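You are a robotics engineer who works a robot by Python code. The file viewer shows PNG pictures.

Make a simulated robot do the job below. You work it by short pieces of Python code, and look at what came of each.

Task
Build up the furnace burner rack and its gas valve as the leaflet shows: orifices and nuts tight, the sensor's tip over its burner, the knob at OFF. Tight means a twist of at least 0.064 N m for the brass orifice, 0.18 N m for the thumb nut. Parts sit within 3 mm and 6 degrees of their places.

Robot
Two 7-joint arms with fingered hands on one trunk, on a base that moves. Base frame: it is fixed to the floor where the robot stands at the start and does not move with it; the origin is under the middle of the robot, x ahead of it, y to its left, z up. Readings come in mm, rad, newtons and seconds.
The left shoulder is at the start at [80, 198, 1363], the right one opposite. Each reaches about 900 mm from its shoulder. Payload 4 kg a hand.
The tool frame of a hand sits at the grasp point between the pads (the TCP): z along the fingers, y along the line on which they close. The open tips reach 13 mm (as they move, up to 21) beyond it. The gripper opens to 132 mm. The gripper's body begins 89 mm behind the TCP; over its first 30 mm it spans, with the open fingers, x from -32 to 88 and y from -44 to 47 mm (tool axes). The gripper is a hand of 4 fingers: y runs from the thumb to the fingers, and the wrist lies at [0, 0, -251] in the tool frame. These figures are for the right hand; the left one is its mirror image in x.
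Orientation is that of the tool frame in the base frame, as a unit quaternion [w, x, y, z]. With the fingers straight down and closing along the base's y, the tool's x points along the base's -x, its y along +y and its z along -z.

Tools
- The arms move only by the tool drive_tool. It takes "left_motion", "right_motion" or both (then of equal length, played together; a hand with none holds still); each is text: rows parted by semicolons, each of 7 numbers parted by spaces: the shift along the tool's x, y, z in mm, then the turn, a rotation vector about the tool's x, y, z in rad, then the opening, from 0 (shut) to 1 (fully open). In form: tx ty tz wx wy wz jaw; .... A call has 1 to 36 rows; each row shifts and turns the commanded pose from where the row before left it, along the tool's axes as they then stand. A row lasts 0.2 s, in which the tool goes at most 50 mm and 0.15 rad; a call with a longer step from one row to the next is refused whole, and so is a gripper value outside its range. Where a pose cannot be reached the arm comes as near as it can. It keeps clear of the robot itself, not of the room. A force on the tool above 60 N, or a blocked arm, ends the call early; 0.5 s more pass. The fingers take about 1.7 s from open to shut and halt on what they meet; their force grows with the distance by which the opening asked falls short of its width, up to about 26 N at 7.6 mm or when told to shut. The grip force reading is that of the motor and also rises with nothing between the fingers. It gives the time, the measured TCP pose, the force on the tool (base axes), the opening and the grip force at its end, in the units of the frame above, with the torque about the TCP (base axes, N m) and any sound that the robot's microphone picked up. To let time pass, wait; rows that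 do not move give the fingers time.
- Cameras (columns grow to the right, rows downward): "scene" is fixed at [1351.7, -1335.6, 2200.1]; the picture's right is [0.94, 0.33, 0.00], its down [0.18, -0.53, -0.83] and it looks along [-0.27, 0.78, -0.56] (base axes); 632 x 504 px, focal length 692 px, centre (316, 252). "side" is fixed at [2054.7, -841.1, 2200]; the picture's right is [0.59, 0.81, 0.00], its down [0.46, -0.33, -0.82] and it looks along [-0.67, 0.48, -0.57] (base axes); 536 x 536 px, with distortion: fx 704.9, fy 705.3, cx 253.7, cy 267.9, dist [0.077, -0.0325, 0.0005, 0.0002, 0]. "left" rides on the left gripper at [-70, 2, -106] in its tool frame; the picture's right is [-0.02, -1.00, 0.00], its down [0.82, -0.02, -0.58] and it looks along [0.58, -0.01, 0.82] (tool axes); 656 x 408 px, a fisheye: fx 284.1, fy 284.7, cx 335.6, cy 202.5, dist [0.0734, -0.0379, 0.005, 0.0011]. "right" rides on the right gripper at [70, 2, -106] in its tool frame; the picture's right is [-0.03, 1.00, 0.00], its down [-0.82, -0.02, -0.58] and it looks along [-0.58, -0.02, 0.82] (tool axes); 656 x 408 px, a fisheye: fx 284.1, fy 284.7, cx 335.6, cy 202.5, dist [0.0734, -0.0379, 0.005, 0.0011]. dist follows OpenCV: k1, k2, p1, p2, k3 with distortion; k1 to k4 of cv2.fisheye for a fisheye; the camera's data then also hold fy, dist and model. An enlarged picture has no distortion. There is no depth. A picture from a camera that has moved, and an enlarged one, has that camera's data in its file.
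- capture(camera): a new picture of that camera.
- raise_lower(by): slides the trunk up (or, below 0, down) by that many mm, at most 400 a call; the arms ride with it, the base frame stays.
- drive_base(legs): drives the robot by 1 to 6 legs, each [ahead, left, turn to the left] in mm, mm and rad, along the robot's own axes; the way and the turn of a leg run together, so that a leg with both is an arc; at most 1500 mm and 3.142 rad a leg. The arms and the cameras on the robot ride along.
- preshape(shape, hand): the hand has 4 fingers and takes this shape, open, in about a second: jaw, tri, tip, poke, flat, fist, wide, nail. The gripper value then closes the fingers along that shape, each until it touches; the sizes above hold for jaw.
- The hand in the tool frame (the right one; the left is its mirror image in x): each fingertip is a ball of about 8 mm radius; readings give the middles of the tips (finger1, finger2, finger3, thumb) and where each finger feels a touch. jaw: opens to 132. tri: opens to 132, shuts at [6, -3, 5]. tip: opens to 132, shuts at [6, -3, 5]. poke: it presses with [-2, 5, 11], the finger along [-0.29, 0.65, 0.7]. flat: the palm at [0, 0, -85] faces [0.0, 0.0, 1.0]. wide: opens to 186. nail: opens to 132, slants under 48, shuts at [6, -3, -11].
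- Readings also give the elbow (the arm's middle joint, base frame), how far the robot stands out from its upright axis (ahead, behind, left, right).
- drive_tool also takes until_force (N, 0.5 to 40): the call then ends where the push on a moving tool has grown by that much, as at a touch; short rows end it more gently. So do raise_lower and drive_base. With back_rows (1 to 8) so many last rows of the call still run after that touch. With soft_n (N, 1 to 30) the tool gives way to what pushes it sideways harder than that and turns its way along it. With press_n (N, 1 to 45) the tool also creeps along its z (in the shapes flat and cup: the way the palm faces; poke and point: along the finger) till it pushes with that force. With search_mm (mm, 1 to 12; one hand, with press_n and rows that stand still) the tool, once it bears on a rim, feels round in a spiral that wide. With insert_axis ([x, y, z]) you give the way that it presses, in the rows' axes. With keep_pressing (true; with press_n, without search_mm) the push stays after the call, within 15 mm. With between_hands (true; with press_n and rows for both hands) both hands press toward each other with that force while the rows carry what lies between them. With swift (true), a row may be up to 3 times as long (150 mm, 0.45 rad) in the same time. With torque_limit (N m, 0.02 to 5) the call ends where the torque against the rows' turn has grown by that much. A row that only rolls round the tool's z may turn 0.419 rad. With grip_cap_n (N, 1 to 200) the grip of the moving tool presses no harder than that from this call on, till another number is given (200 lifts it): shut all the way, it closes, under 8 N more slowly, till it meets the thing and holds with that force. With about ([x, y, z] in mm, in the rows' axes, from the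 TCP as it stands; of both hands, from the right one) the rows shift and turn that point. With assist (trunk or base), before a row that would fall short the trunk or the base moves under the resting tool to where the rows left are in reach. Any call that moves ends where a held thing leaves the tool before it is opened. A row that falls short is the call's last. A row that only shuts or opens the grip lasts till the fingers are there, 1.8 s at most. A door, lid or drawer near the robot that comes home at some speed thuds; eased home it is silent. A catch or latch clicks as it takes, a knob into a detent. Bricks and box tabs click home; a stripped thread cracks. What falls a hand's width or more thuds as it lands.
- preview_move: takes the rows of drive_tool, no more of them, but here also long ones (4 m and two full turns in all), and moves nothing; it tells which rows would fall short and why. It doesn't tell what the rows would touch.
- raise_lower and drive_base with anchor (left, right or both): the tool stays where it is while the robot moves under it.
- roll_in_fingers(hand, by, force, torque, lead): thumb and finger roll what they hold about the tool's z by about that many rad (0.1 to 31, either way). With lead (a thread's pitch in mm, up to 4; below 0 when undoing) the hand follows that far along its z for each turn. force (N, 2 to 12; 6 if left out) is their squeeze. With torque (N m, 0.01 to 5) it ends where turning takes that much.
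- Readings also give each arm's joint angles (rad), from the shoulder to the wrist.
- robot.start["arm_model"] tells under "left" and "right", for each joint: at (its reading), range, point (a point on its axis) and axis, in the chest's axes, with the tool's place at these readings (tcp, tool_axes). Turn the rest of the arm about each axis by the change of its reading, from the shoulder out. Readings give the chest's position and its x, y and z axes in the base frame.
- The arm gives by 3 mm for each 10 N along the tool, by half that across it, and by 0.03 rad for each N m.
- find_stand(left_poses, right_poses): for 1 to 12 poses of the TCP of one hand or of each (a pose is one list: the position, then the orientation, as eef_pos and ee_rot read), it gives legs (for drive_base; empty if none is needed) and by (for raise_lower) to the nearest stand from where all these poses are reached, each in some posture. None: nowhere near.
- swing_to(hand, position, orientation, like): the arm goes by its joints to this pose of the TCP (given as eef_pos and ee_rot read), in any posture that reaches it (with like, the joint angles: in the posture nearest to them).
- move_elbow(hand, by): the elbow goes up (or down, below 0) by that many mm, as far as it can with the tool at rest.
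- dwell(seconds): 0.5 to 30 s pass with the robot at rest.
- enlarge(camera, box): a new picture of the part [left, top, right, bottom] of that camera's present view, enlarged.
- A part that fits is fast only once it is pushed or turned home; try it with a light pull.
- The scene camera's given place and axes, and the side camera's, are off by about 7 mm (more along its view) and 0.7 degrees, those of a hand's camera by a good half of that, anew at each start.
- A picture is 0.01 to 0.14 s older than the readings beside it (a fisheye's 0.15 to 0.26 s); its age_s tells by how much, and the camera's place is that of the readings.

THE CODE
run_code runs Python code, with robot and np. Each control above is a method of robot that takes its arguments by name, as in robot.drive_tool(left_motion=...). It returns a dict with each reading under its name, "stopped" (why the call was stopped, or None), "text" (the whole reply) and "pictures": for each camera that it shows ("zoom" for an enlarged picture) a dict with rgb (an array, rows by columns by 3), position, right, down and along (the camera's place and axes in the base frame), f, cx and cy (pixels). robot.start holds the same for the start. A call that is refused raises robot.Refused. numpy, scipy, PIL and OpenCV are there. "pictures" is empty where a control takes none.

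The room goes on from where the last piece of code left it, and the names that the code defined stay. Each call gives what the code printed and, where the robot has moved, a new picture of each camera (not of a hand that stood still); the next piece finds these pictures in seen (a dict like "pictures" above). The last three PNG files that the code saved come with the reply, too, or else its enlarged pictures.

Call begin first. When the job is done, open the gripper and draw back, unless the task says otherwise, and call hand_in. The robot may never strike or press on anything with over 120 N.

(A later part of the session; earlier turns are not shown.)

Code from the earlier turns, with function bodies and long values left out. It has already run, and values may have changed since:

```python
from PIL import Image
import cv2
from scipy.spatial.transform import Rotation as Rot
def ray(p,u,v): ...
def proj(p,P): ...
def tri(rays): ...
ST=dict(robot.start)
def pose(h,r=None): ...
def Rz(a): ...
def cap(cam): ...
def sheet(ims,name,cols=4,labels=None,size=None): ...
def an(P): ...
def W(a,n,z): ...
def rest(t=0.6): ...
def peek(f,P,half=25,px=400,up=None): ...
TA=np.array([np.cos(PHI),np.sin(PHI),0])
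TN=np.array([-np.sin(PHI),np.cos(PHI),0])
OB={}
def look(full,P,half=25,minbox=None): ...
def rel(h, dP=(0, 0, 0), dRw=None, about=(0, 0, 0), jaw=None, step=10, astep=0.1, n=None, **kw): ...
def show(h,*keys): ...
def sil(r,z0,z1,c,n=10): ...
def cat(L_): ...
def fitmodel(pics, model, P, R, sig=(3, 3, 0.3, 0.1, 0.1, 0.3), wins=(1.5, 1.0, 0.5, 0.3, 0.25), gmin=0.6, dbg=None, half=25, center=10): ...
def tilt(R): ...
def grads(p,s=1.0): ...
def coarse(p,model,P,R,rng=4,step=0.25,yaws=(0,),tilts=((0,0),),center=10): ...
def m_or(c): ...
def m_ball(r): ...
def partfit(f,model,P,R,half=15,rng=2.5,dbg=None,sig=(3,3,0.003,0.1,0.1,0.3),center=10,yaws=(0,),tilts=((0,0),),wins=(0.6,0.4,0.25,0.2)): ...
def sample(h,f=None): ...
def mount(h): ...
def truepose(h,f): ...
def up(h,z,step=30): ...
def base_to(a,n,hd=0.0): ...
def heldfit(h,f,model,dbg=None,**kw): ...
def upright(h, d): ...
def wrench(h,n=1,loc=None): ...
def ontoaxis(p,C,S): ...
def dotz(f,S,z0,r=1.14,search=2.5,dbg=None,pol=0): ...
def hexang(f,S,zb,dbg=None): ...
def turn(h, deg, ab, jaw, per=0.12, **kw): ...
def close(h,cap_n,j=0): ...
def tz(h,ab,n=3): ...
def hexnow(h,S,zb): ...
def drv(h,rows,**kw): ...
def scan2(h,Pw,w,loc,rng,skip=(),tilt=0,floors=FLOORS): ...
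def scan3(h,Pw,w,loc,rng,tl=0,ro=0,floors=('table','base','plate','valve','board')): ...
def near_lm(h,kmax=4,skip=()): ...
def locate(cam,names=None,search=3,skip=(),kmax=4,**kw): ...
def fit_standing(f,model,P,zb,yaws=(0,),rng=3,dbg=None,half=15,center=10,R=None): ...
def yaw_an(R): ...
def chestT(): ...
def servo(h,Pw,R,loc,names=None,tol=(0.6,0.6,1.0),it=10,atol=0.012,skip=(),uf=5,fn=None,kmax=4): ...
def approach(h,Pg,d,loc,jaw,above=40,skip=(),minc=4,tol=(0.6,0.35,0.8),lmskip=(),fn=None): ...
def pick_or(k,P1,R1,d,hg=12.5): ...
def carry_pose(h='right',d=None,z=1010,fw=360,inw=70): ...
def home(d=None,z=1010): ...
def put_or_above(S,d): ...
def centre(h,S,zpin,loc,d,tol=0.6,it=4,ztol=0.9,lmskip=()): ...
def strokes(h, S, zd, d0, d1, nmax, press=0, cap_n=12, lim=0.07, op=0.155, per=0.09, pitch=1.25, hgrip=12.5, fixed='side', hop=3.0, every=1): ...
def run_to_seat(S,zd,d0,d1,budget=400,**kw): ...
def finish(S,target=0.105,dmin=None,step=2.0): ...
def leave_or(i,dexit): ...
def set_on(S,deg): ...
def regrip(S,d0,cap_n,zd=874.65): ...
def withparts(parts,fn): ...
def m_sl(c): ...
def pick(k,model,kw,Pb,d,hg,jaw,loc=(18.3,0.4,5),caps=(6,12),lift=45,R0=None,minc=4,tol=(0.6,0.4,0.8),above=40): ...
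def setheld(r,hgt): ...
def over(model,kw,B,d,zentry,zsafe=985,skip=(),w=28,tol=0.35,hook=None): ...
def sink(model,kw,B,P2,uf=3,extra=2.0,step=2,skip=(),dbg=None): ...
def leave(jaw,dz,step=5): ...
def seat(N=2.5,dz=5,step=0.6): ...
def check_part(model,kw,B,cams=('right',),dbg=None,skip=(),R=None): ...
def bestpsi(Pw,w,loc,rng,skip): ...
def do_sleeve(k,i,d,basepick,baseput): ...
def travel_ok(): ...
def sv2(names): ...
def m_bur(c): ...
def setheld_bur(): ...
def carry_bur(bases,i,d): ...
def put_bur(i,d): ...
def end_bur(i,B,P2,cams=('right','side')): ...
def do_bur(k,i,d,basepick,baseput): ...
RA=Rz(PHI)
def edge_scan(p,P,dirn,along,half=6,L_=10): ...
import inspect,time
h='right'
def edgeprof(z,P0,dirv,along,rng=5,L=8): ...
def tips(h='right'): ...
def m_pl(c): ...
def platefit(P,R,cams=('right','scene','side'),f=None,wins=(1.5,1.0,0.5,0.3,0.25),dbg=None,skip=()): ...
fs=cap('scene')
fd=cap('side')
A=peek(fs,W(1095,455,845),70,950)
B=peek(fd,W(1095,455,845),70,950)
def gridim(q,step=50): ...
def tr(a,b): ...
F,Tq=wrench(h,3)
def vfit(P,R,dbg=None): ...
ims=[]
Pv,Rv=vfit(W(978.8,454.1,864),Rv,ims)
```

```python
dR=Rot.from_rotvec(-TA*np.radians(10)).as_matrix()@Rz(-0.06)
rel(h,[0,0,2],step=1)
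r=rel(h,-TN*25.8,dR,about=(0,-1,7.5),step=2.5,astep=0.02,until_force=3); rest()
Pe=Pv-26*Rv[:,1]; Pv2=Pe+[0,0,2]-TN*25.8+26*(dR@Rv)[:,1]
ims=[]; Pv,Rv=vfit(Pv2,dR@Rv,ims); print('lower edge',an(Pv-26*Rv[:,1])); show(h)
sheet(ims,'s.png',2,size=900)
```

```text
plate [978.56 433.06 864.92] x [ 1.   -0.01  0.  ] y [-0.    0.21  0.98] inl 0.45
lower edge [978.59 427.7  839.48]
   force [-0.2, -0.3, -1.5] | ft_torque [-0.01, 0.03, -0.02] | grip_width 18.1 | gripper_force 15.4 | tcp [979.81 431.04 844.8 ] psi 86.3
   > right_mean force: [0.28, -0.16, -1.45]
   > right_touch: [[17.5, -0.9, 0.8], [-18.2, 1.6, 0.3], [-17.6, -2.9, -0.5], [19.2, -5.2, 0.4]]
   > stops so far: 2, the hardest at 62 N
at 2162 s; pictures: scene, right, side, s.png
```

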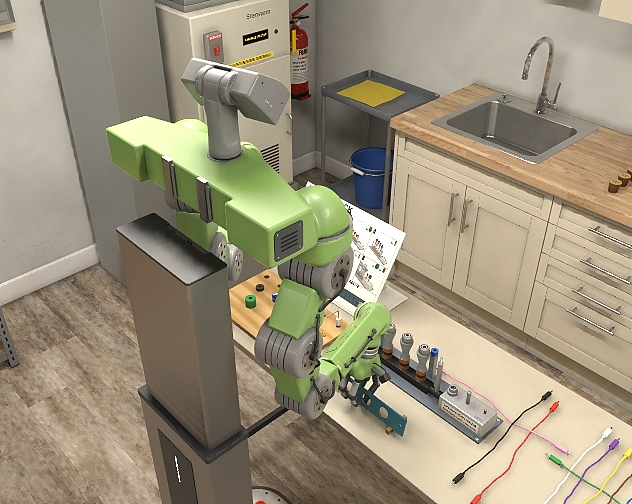

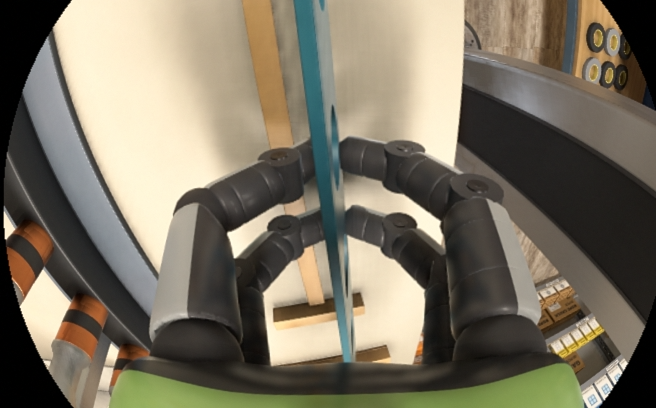

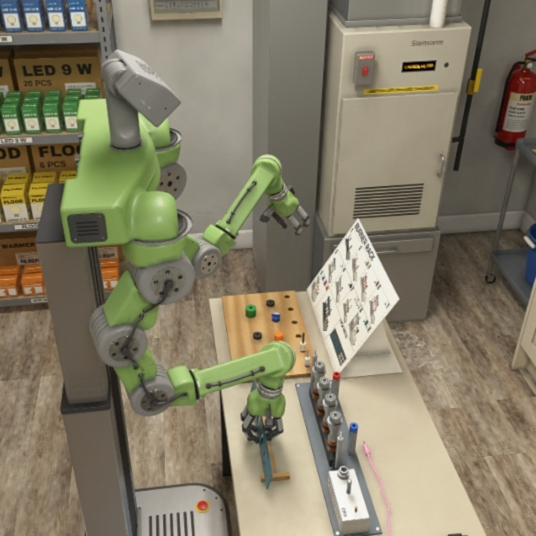

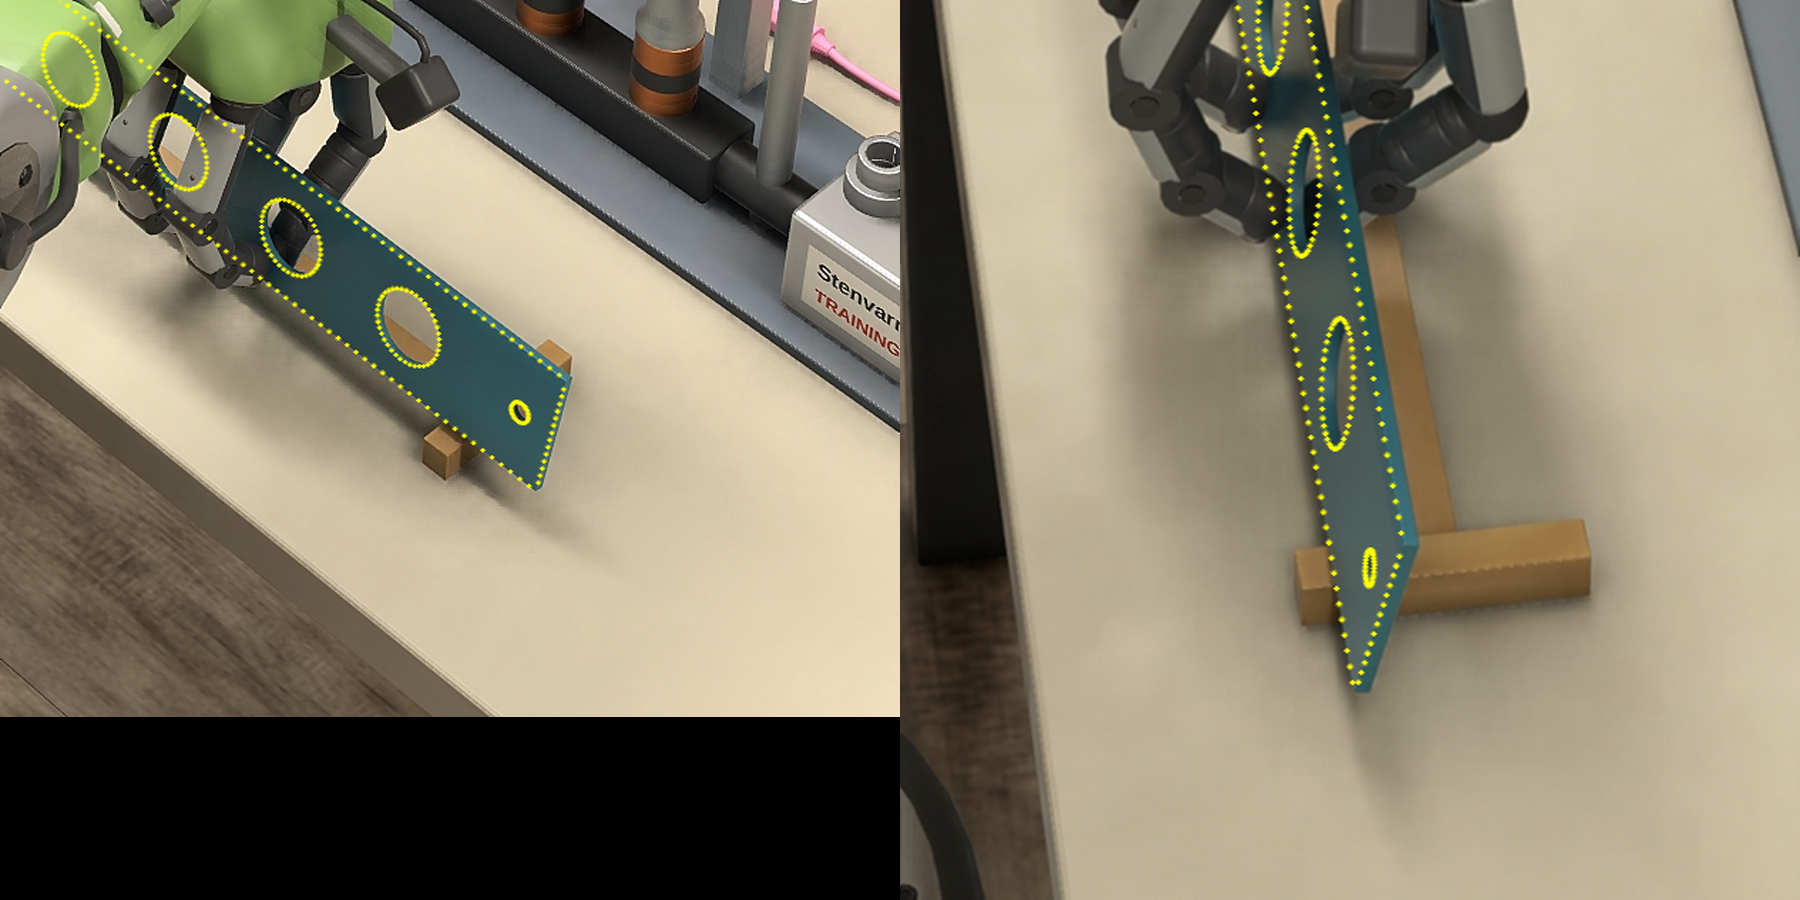

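```python
r=rel(h,[0,0,-3.8],step=0.7,until_force=1.2); rest(); show(h)
r=drv(h,[[0,0,0,0,0,0,0.075]]*4); rest(); show(h,'fingertips')
def two(P,half=80,px=900,name='s.png'):
    sheet([peek(cap('scene'),P,half,px)['rgb'],peek(cap('side'),P,half,px)['rgb']],name,2)
two(W(1050,445,850),110)
```

```text
force [0.0, -0.1, -1.3] | ft_torque [0.0, 0.0, -0.02] | grip_width 17.7 | gripper_force 16.2 | tcp [979.4  429.09 844.2 ] psi 86.3
   > right_mean force: [-0.04, 0.15, -1.36]
   > right_touch: [[18.6, -0.4, 0.2], [-19.5, 1.2, 0.5], [-18.7, -2.6, 1.2], [18.8, -5.1, 1.6]]
   > stops so far: 2, the hardest at 62 N
   force [0.0, 0.5, -1.9] | ft_torque [-0.01, 0.01, -0.02] | grip_width 17.7 | gripper_force 16.2 | fingertips [[18.3, 5.1, -0.1], [-17.7, 7.3, -0.8], [-18.1, -7.7, 1.6], [18.3, -10.7, 1.4]] | tcp [979.4  429.09 844.2 ] psi 86.3
   > right_mean force: [-0.01, 0.14, -1.11]
   > right_touch: [[18.0, -1.1, 0.0], [-19.1, 1.4, 1.4], [-18.0, -2.7, 0.7], [18.7, -4.6, 1.9]]
   > stops so far: 2, the hardest at 62 N
at 2166 s; pictures: scene, right, side, s.png
```

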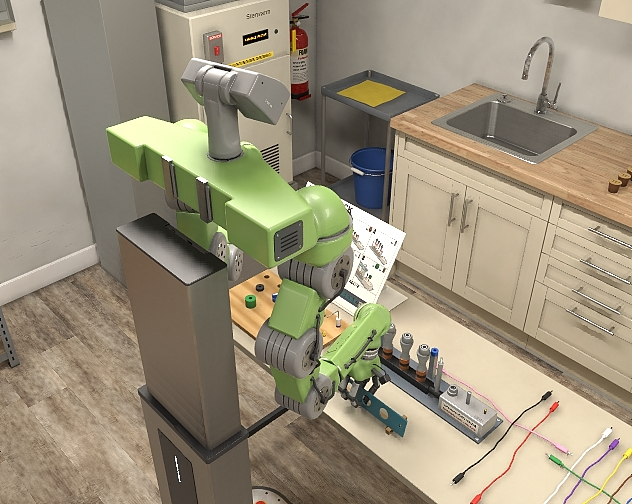

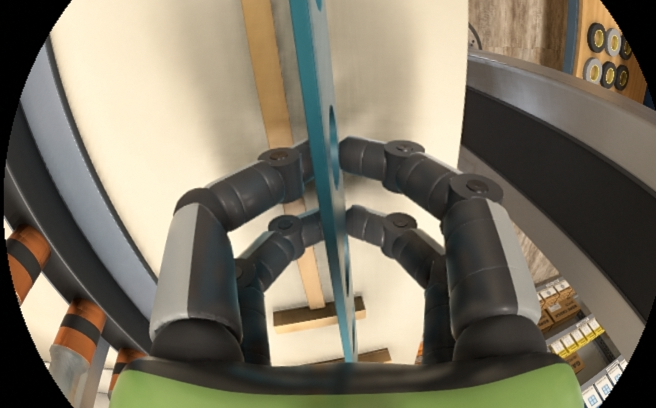

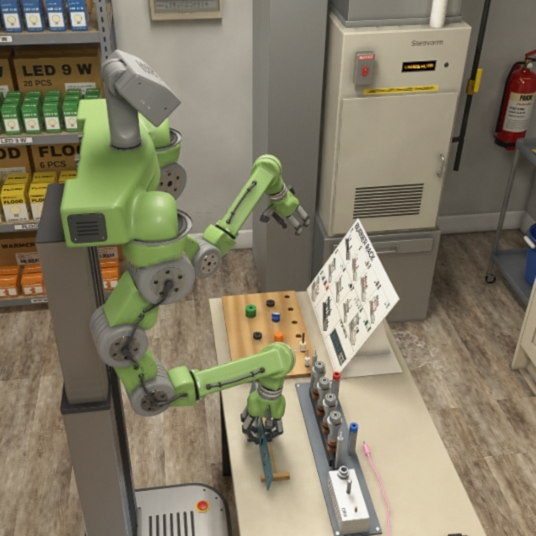

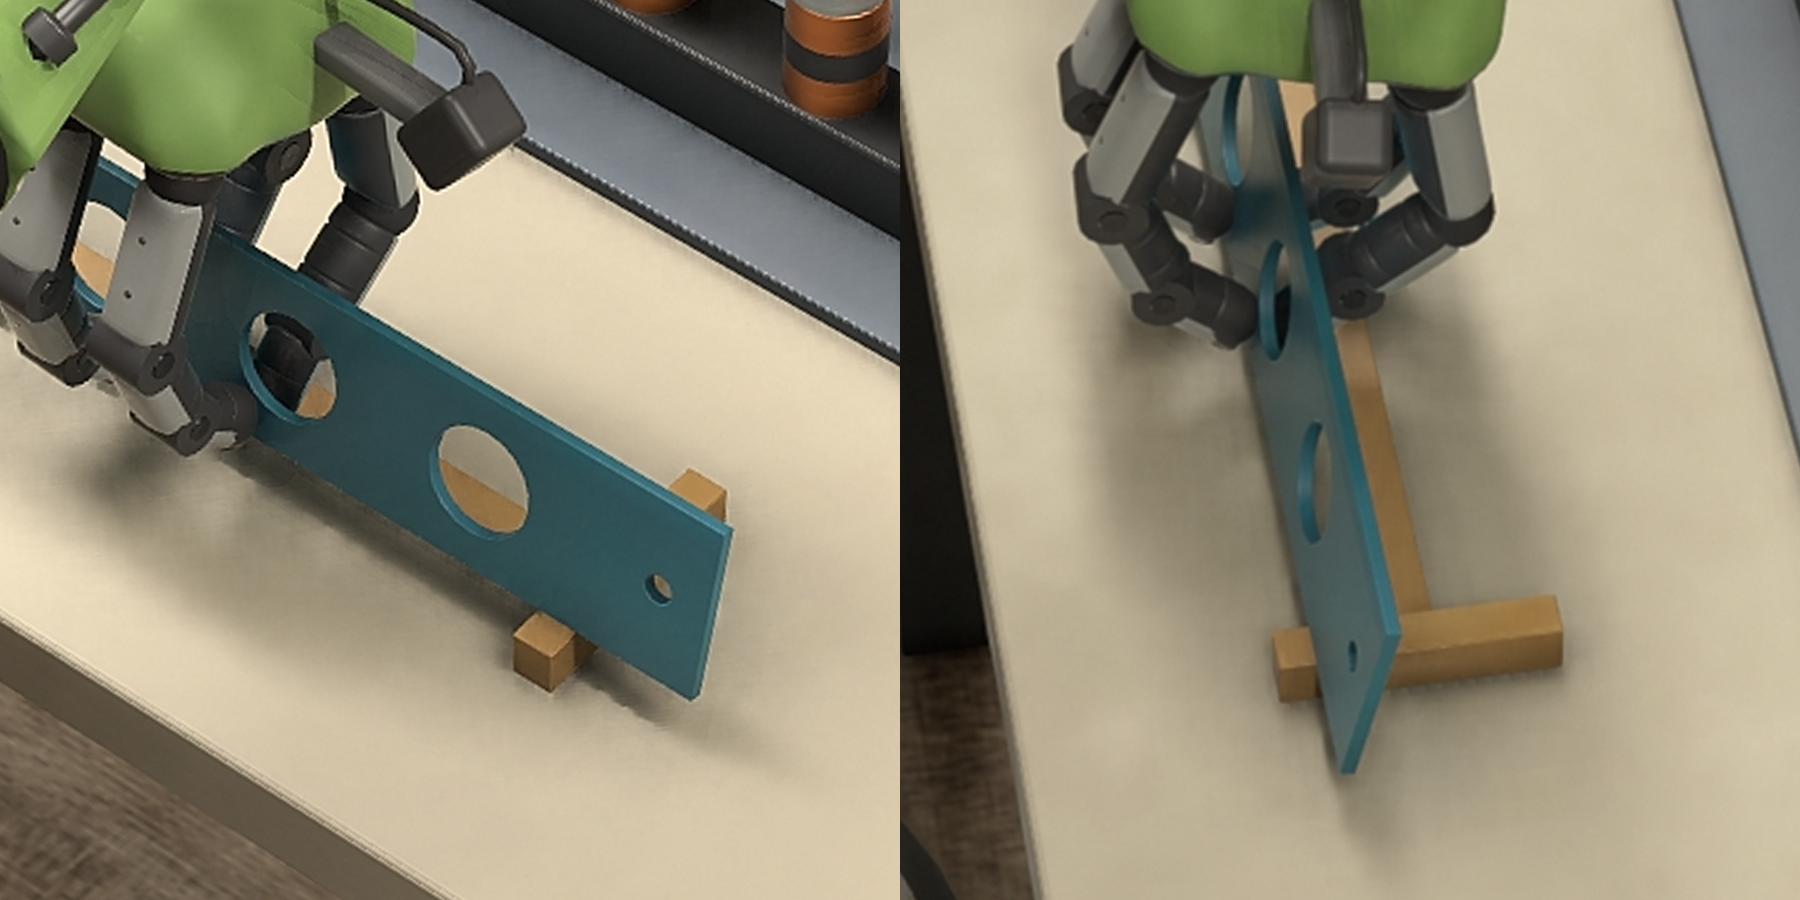

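```python
r=rel(h,TN*8,step=2,until_force=3); rest()
for i in range(5):
    F,Tq=wrench(h,1); print(an(F),an(Tq))
    if F[2]>-0.6: break
    rel(h,[0,0,-0.7],step=0.7)
r=drv(h,[[0,0,0,0,0,0,0.16]]*4); rest(); show(h,'fingertips')
two(W(1050,445,850),110)
```

```text
[-0.7  -0.18 -1.69] [-0.04 -0.    0.01]
[ 0.03  0.04 -1.4 ] [-0.01 -0.04 -0.03]
[-0.03  0.05 -0.96] [-0.01 -0.   -0.01]
[-0.61  0.09  0.76] [-0.01 -0.    0.02]
   force [1.5, -0.1, -0.1] | ft_torque [-0.04, 0.01, 0.0] | grip_width 20.4 | gripper_force 0.1 | fingertips [[18.6, 6.0, -0.1], [-18.2, 9.2, 1.0], [-17.9, -9.4, 0.5], [17.8, -11.6, 1.7]] | tcp [980.6  438.09 840.4 ] psi 86.3
   > right_mean force: [0.03, 0.1, -0.28]
   > right_touch: [[18.4, 0.5, 3.1], [-18.6, 3.1, 3.9], [-18.2, -4.0, -1.9], [18.5, -6.4, -0.7]]
   > stops so far: 2, the hardest at 62 N
at 2174 s; pictures: scene, right, side, s.png
```

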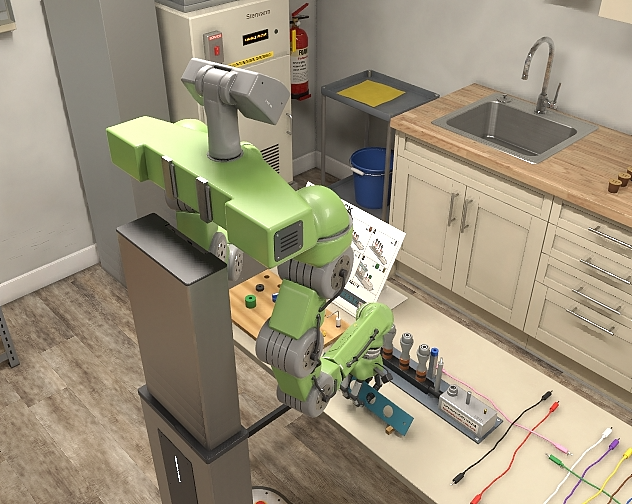

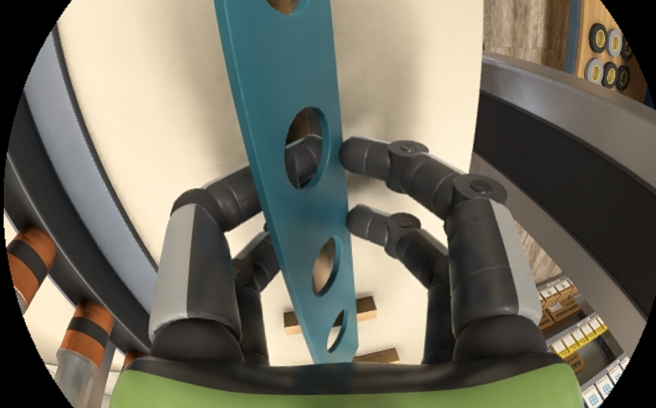

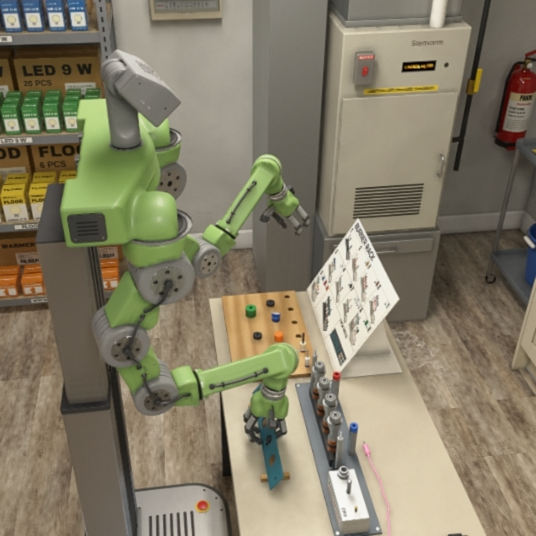

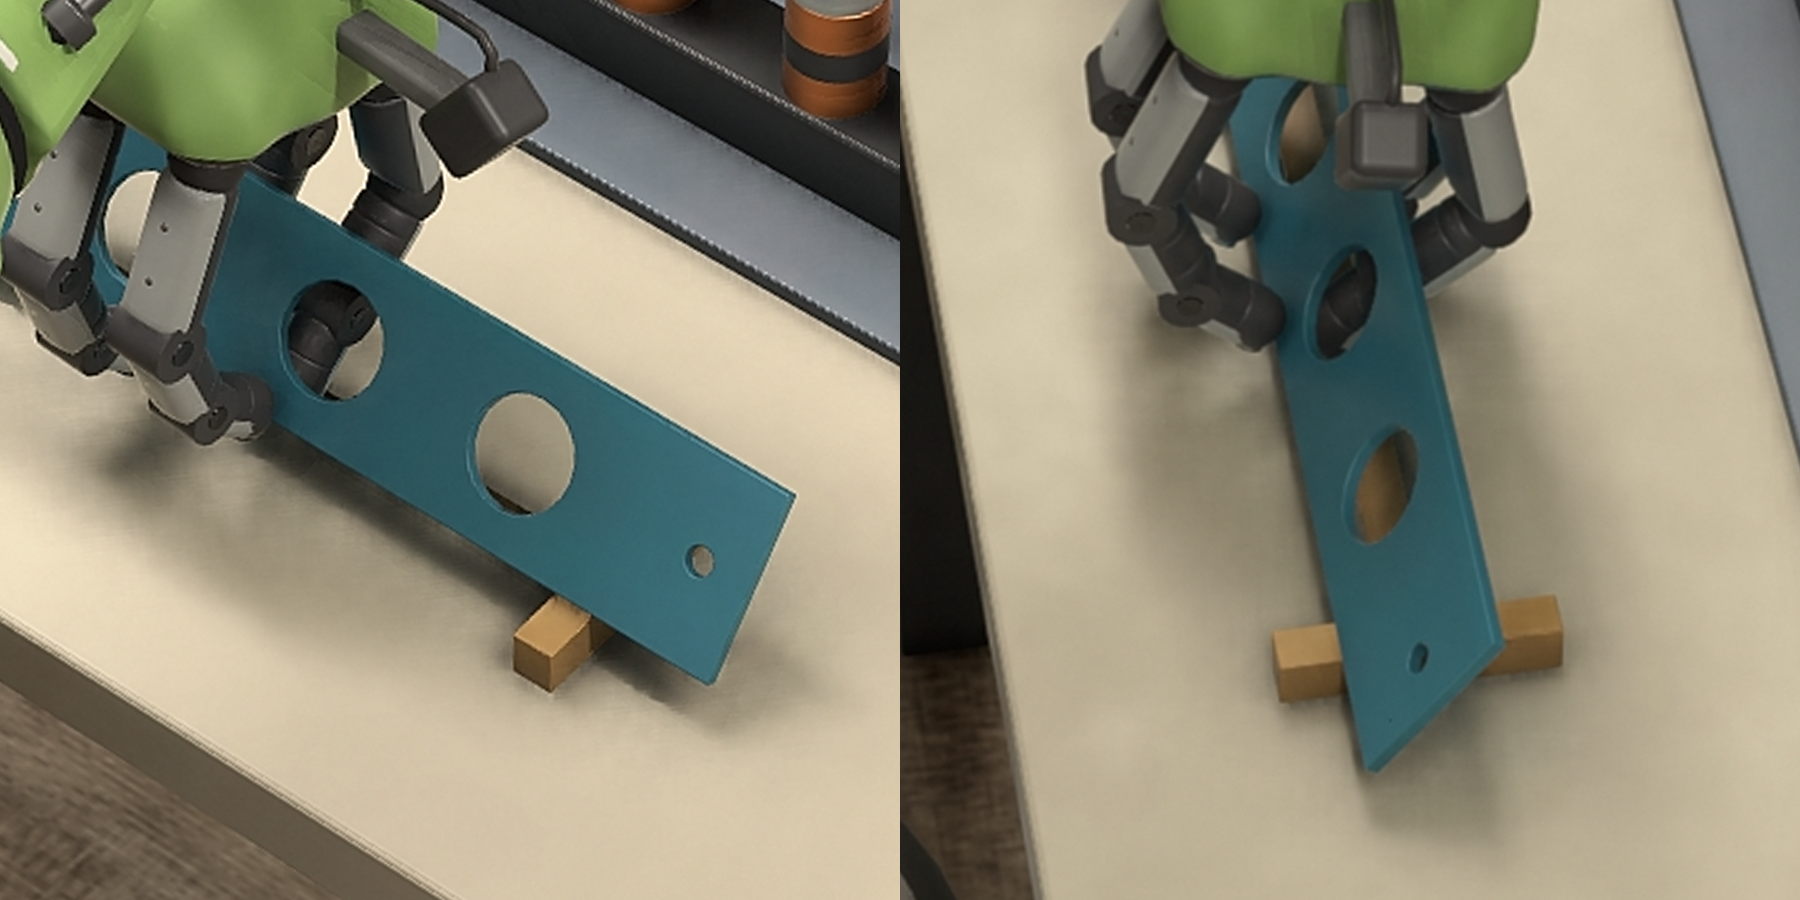

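```python
j=0.16
for i in range(4):
    j+=0.03
    dR=Rot.from_rotvec(TA*np.radians(2.5)).as_matrix()@Rz(0.015)
    r=rel(h,TN*1.5+[0,0,0.5],dR,about=(0,0,3),jaw=j,n=3); rest()
    print(round(j*132,1),ST['right_grip_width'],ST['right_fingertips'],an(ST['right_mean force']),an(pose(h)[0]),ST.get('right_touch') if 'right_touch' in ST['text'] else None)
two(W(1050,445,850),110)
```

```text
25.1 23.6 [[18.0, 8.3, 0.0], [-17.5, 10.8, 0.6], [-17.6, -10.6, 1.4], [18.3, -13.5, 2.0]] [-0.2  -0.6   0.61] [979.65 439.4  841.8 ] [[18.1, 3.4, 4.2], [-18.9, 4.9, 5.2], [-17.3, -5.2, -2.3], [20.0, -23.2, -25.6]]
29.0 26.5 [[18.1, 9.6, -0.5], [-18.1, 12.7, 1.3], [-17.5, -13.7, 1.8], [18.1, -15.8, 3.0]] [-0.05  0.12 -0.07] [979.79 440.39 841.5 ] [[18.2, 3.1, 5.0], None, None, [18.7, -26.9, -28.3]]
33.0 25.1 [[18.3, 11.9, 1.3], [-18.3, 9.1, -0.8], [-18.0, -10.8, 1.4], [17.9, -11.7, 0.2]] [ 0.13 -1.33  0.34] [979.98 441.07 842.7 ] [[20.2, 6.7, 4.3], [-14.7, 4.5, 6.7], [-19.4, -5.0, 1.3], None]
37.0 37.8 [[17.7, 26.0, 5.2], [-17.7, 25.1, 4.9], [-17.2, -25.9, 5.1], [18.0, -26.5, 4.9]] [-0.25 -0.54  0.01] [979.44 443.51 844.1 ] [[21.7, 24.0, 13.0], None, [-19.3, -32.7, -11.4], None]
at 2181 s; pictures: scene, right, side, s.png
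```

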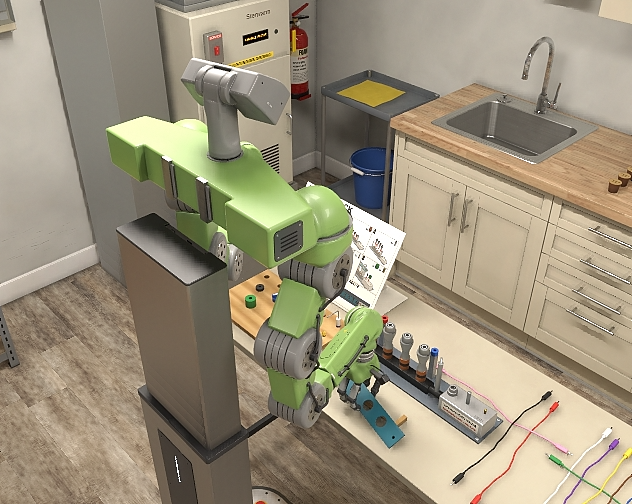

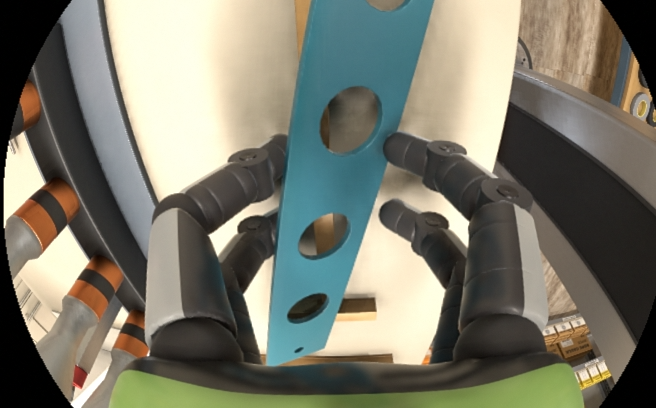

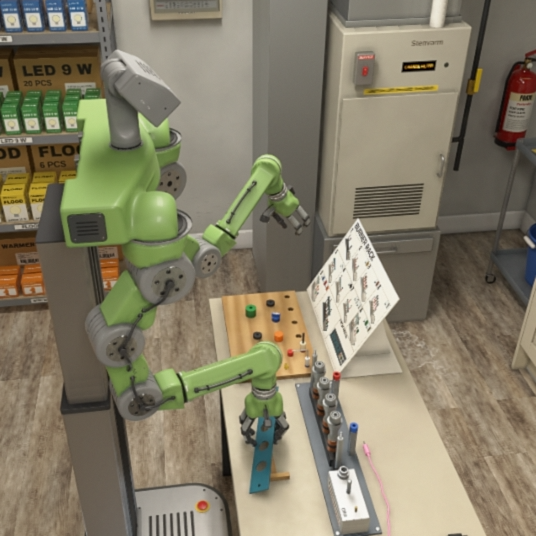

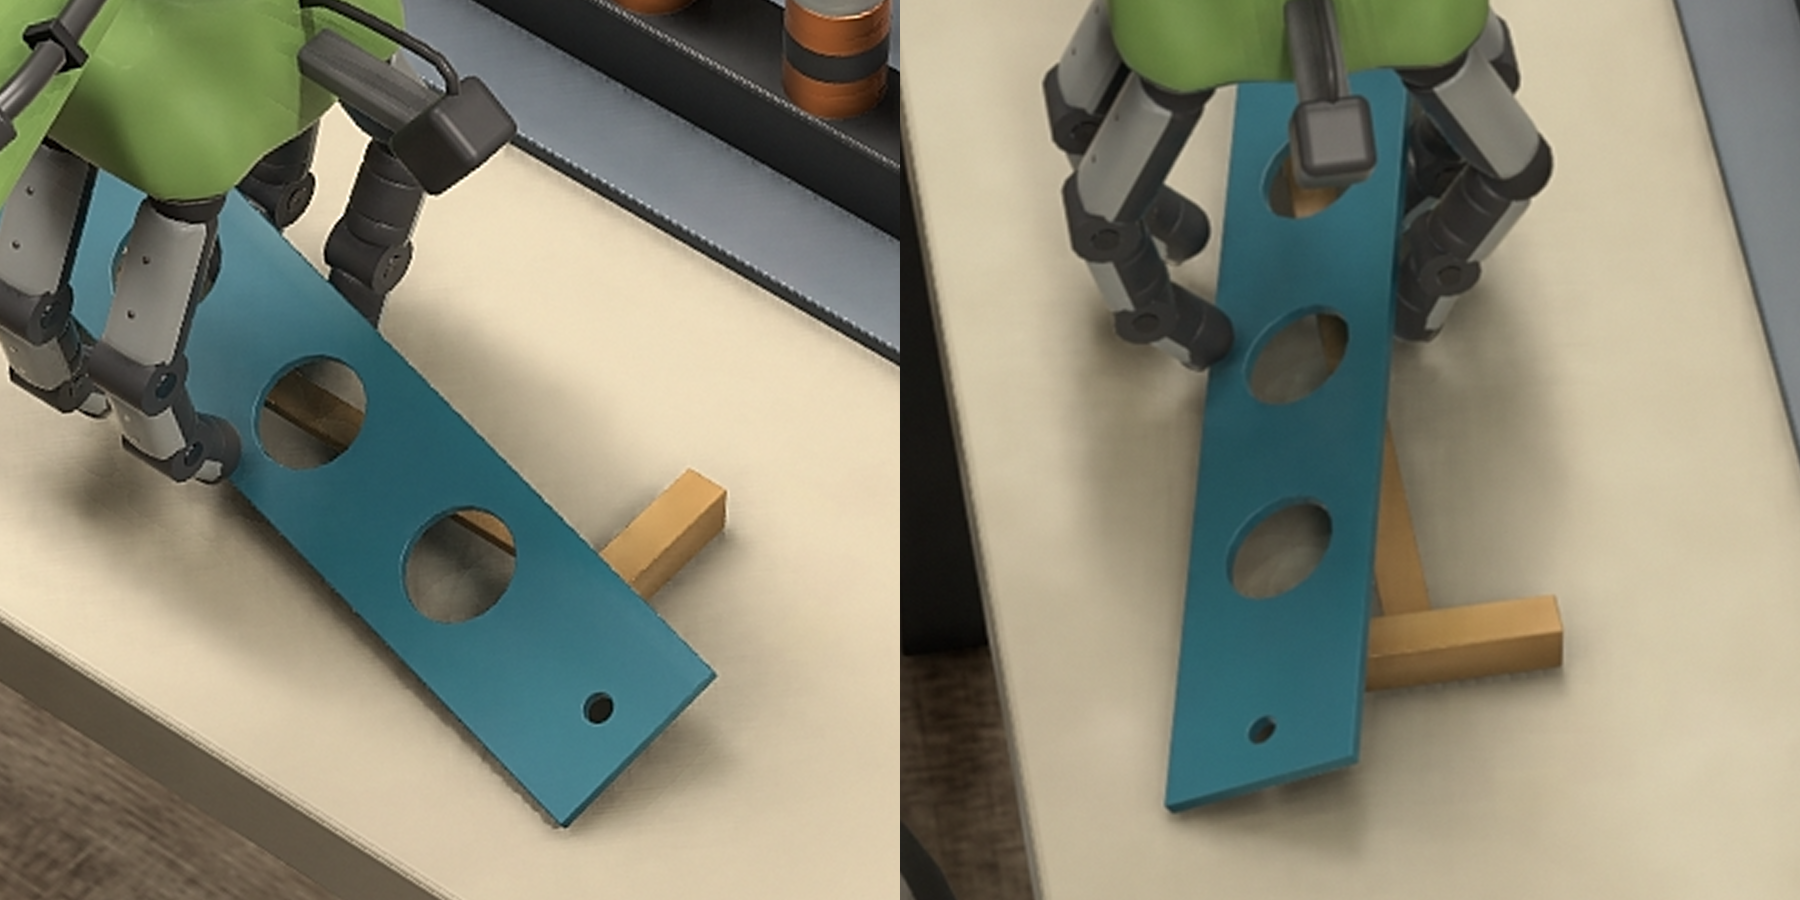

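```python
A=peek(cap('scene'),W(1050,445,850),110,900); B=peek(cap('side'),W(1050,445,850),110,900)
def tr(a,b,off=900):
    P,e=tri([ray(A,*a),ray(B,b[0]-off,b[1])]); print(an(P),e); return P
c1=tr((565,821),(1167,802)); c2=tr((716,675),(1358,753)); sh=tr((598,707),(1261,729)); h3=tr((310,411),(1296,355))
xa=(sh-h3)/np.linalg.norm(sh-h3); ya=c2-c1; ya-=xa*(xa@ya); ya/=np.linalg.norm(ya); Rv=np.c_[xa,ya,np.cross(xa,ya)]; Pv=sh-144.75*xa
ims=[]; Pv,Rv=vfit(Pv,Rv,ims)
def corners(P,R):
    for sx in(-1,1):
        for sy in(-1,1): print('   corner',sx,sy,an(P+R@np.array([sx*159.6,sy*26,-4])))
corners(Pv,Rv)
print(OB['table'],OB['board'])
sheet(ims,'s.png',2,size=900)
f=locate(h,quiet=True); print(f['n'],an(truepose(h,f)[0]),an(pose(h)[0]))
Image.fromarray(peek(f,W(880,470,835),110,900,up=TA)['rgb']).save('r.png')
```

```text
[1132.16  386.99  825.5 ] [0.45 0.45]
[1142.37  431.4   846.95] [1.02 1.02]
[1122.88  411.41  837.59] [0.04 0.04]
[1011.43  437.98  843.29] [0.12 0.12]
  plate [982.12 445.1  844.48] x [ 0.97 -0.23 -0.05] y [0.23 0.84 0.49] inl 0.53
   corner -1 -1 [821.44 461.95 836.53]
   corner -1 1 [833.17 505.66 862.15]
   corner 1 -1 [1131.62  388.47  819.86]
   corner 1 1 [1143.35  432.17  845.48]
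[('b', 300, 2200, 355, 950, 700, 820)] [('b', 374, 766, 393, 634, 800, 836.0)]
0 [978.31 443.16 844.09] [979.44 443.51 844.1 ]
at 2181 s; pictures: s.png, r.png
```

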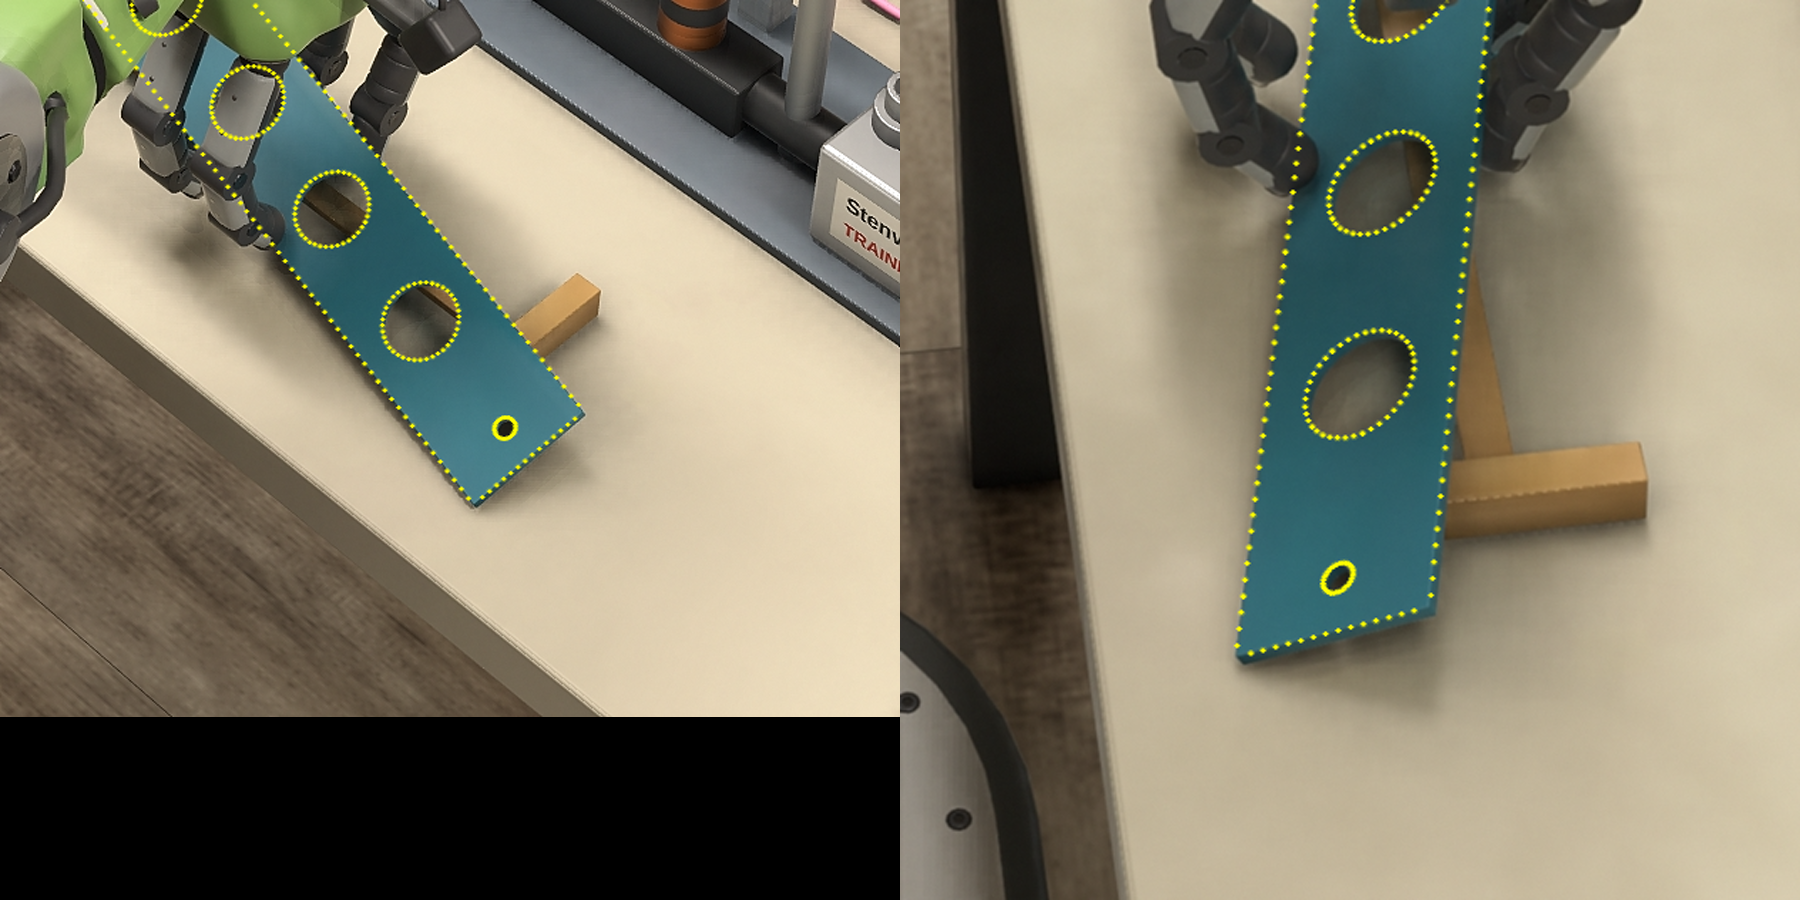

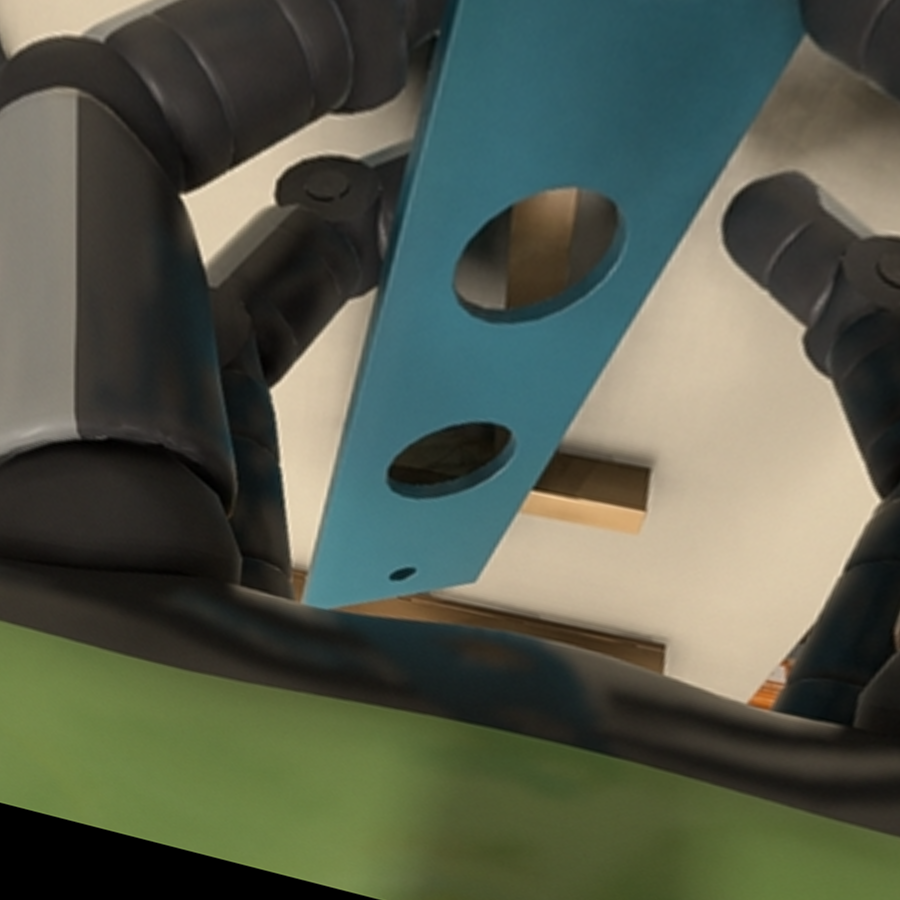

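```python
for i in range(6):
    j+=0.03
    r=drv(h,[[0,0,0,0,0,0,j]]*2); rest()
    print(round(j*132,1),ST['right_grip_width'],an(ST['right_mean force']),ST.get('right_touch') if 'right_touch' in ST['text'] else None)
two(W(1050,445,850),110)
```

```text
40.9 41.8 [ 0.39 -0.29 -0.15] [None, None, [-19.0, -33.5, -9.4], None]
44.9 45.6 [-0.02  0.32  0.1 ] [[19.4, 27.0, 12.7], None, None, None]
48.8 49.5 [-0.4   0.2   0.29] None
52.8 52.5 [-0.01 -0.13  0.33] [[19.0, 31.8, 13.0], None, None, None]
56.8 56.5 [ 0.18 -0.28  0.24] None
60.7 60.1 [-0.05 -0.03  0.18] None
at 2189 s; pictures: scene, right, side, s.png
```

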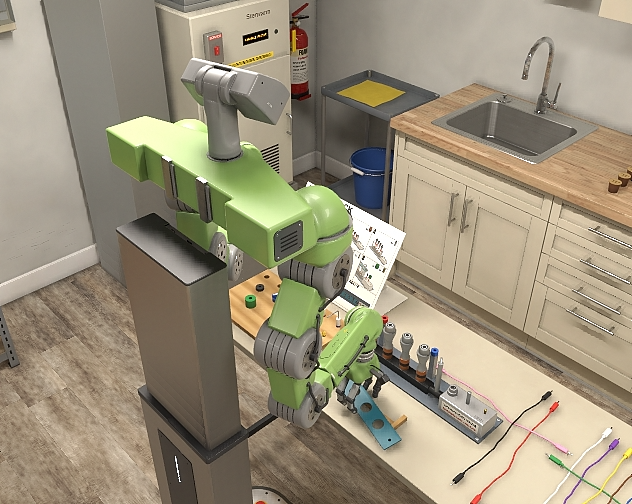

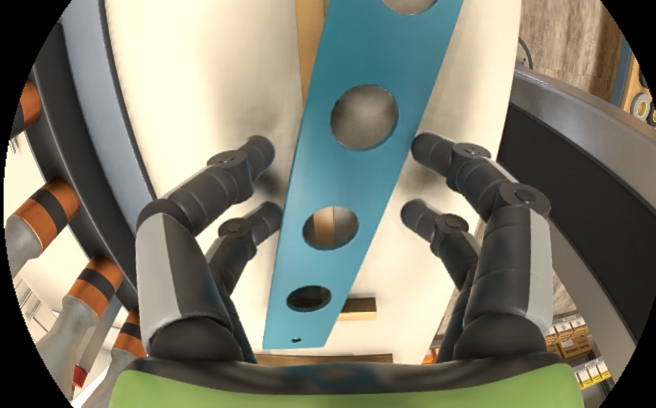

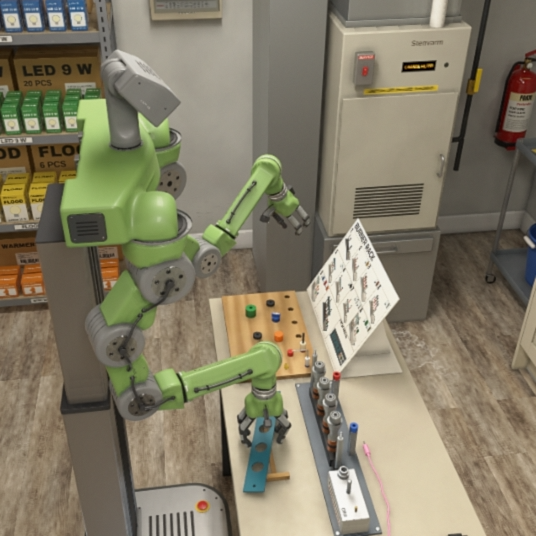

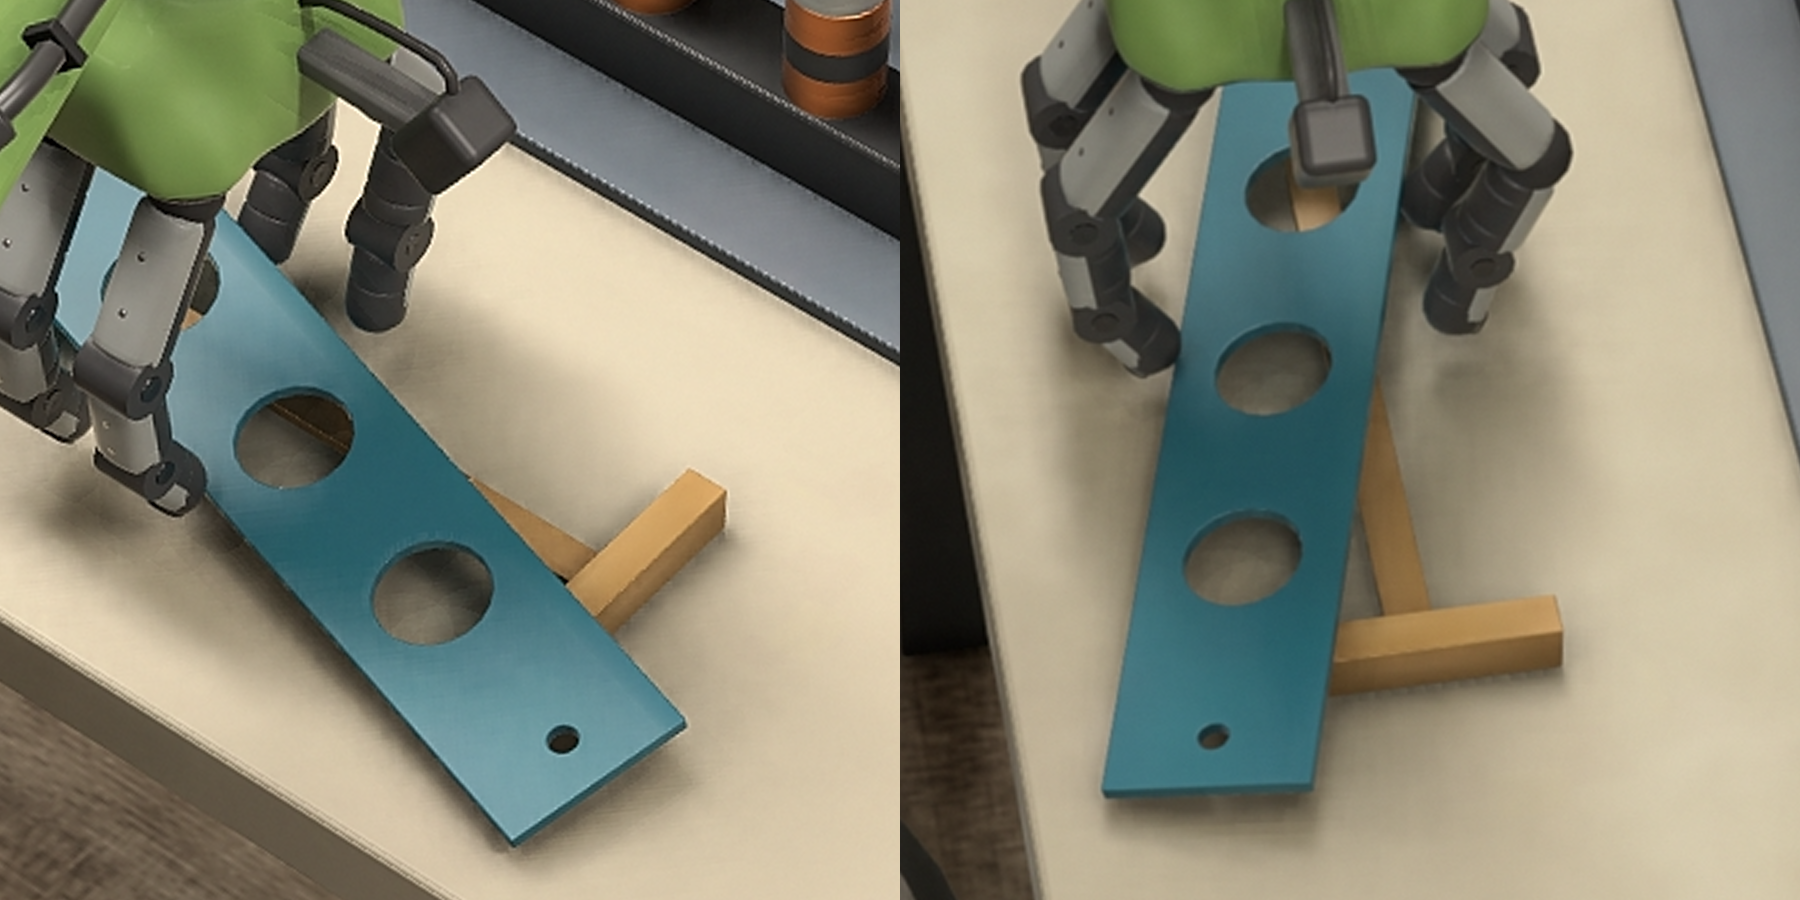

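```python
for i in range(3):
    j+=0.035
    r=drv(h,[[0,0,0,0,0,0,j]]*2); rest()
    print(round(j*132,1),ST['right_grip_width'],an(ST['right_mean force']),ST.get('right_touch') if 'right_touch' in ST['text'] else None)
A=peek(cap('scene'),W(1050,445,850),110,900); B=peek(cap('side'),W(1050,445,850),110,900)
sheet([gridim(A),gridim(B)],'s.png',2)
```

```text
65.3 65.4 [-0.17 -0.15 -0.02] None
70.0 68.4 [-0.22  0.13 -0.15] None
74.6 73.7 [ 0.19 -0.35 -0.21] None
at 2193 s; pictures: scene, right, side, s.png
```

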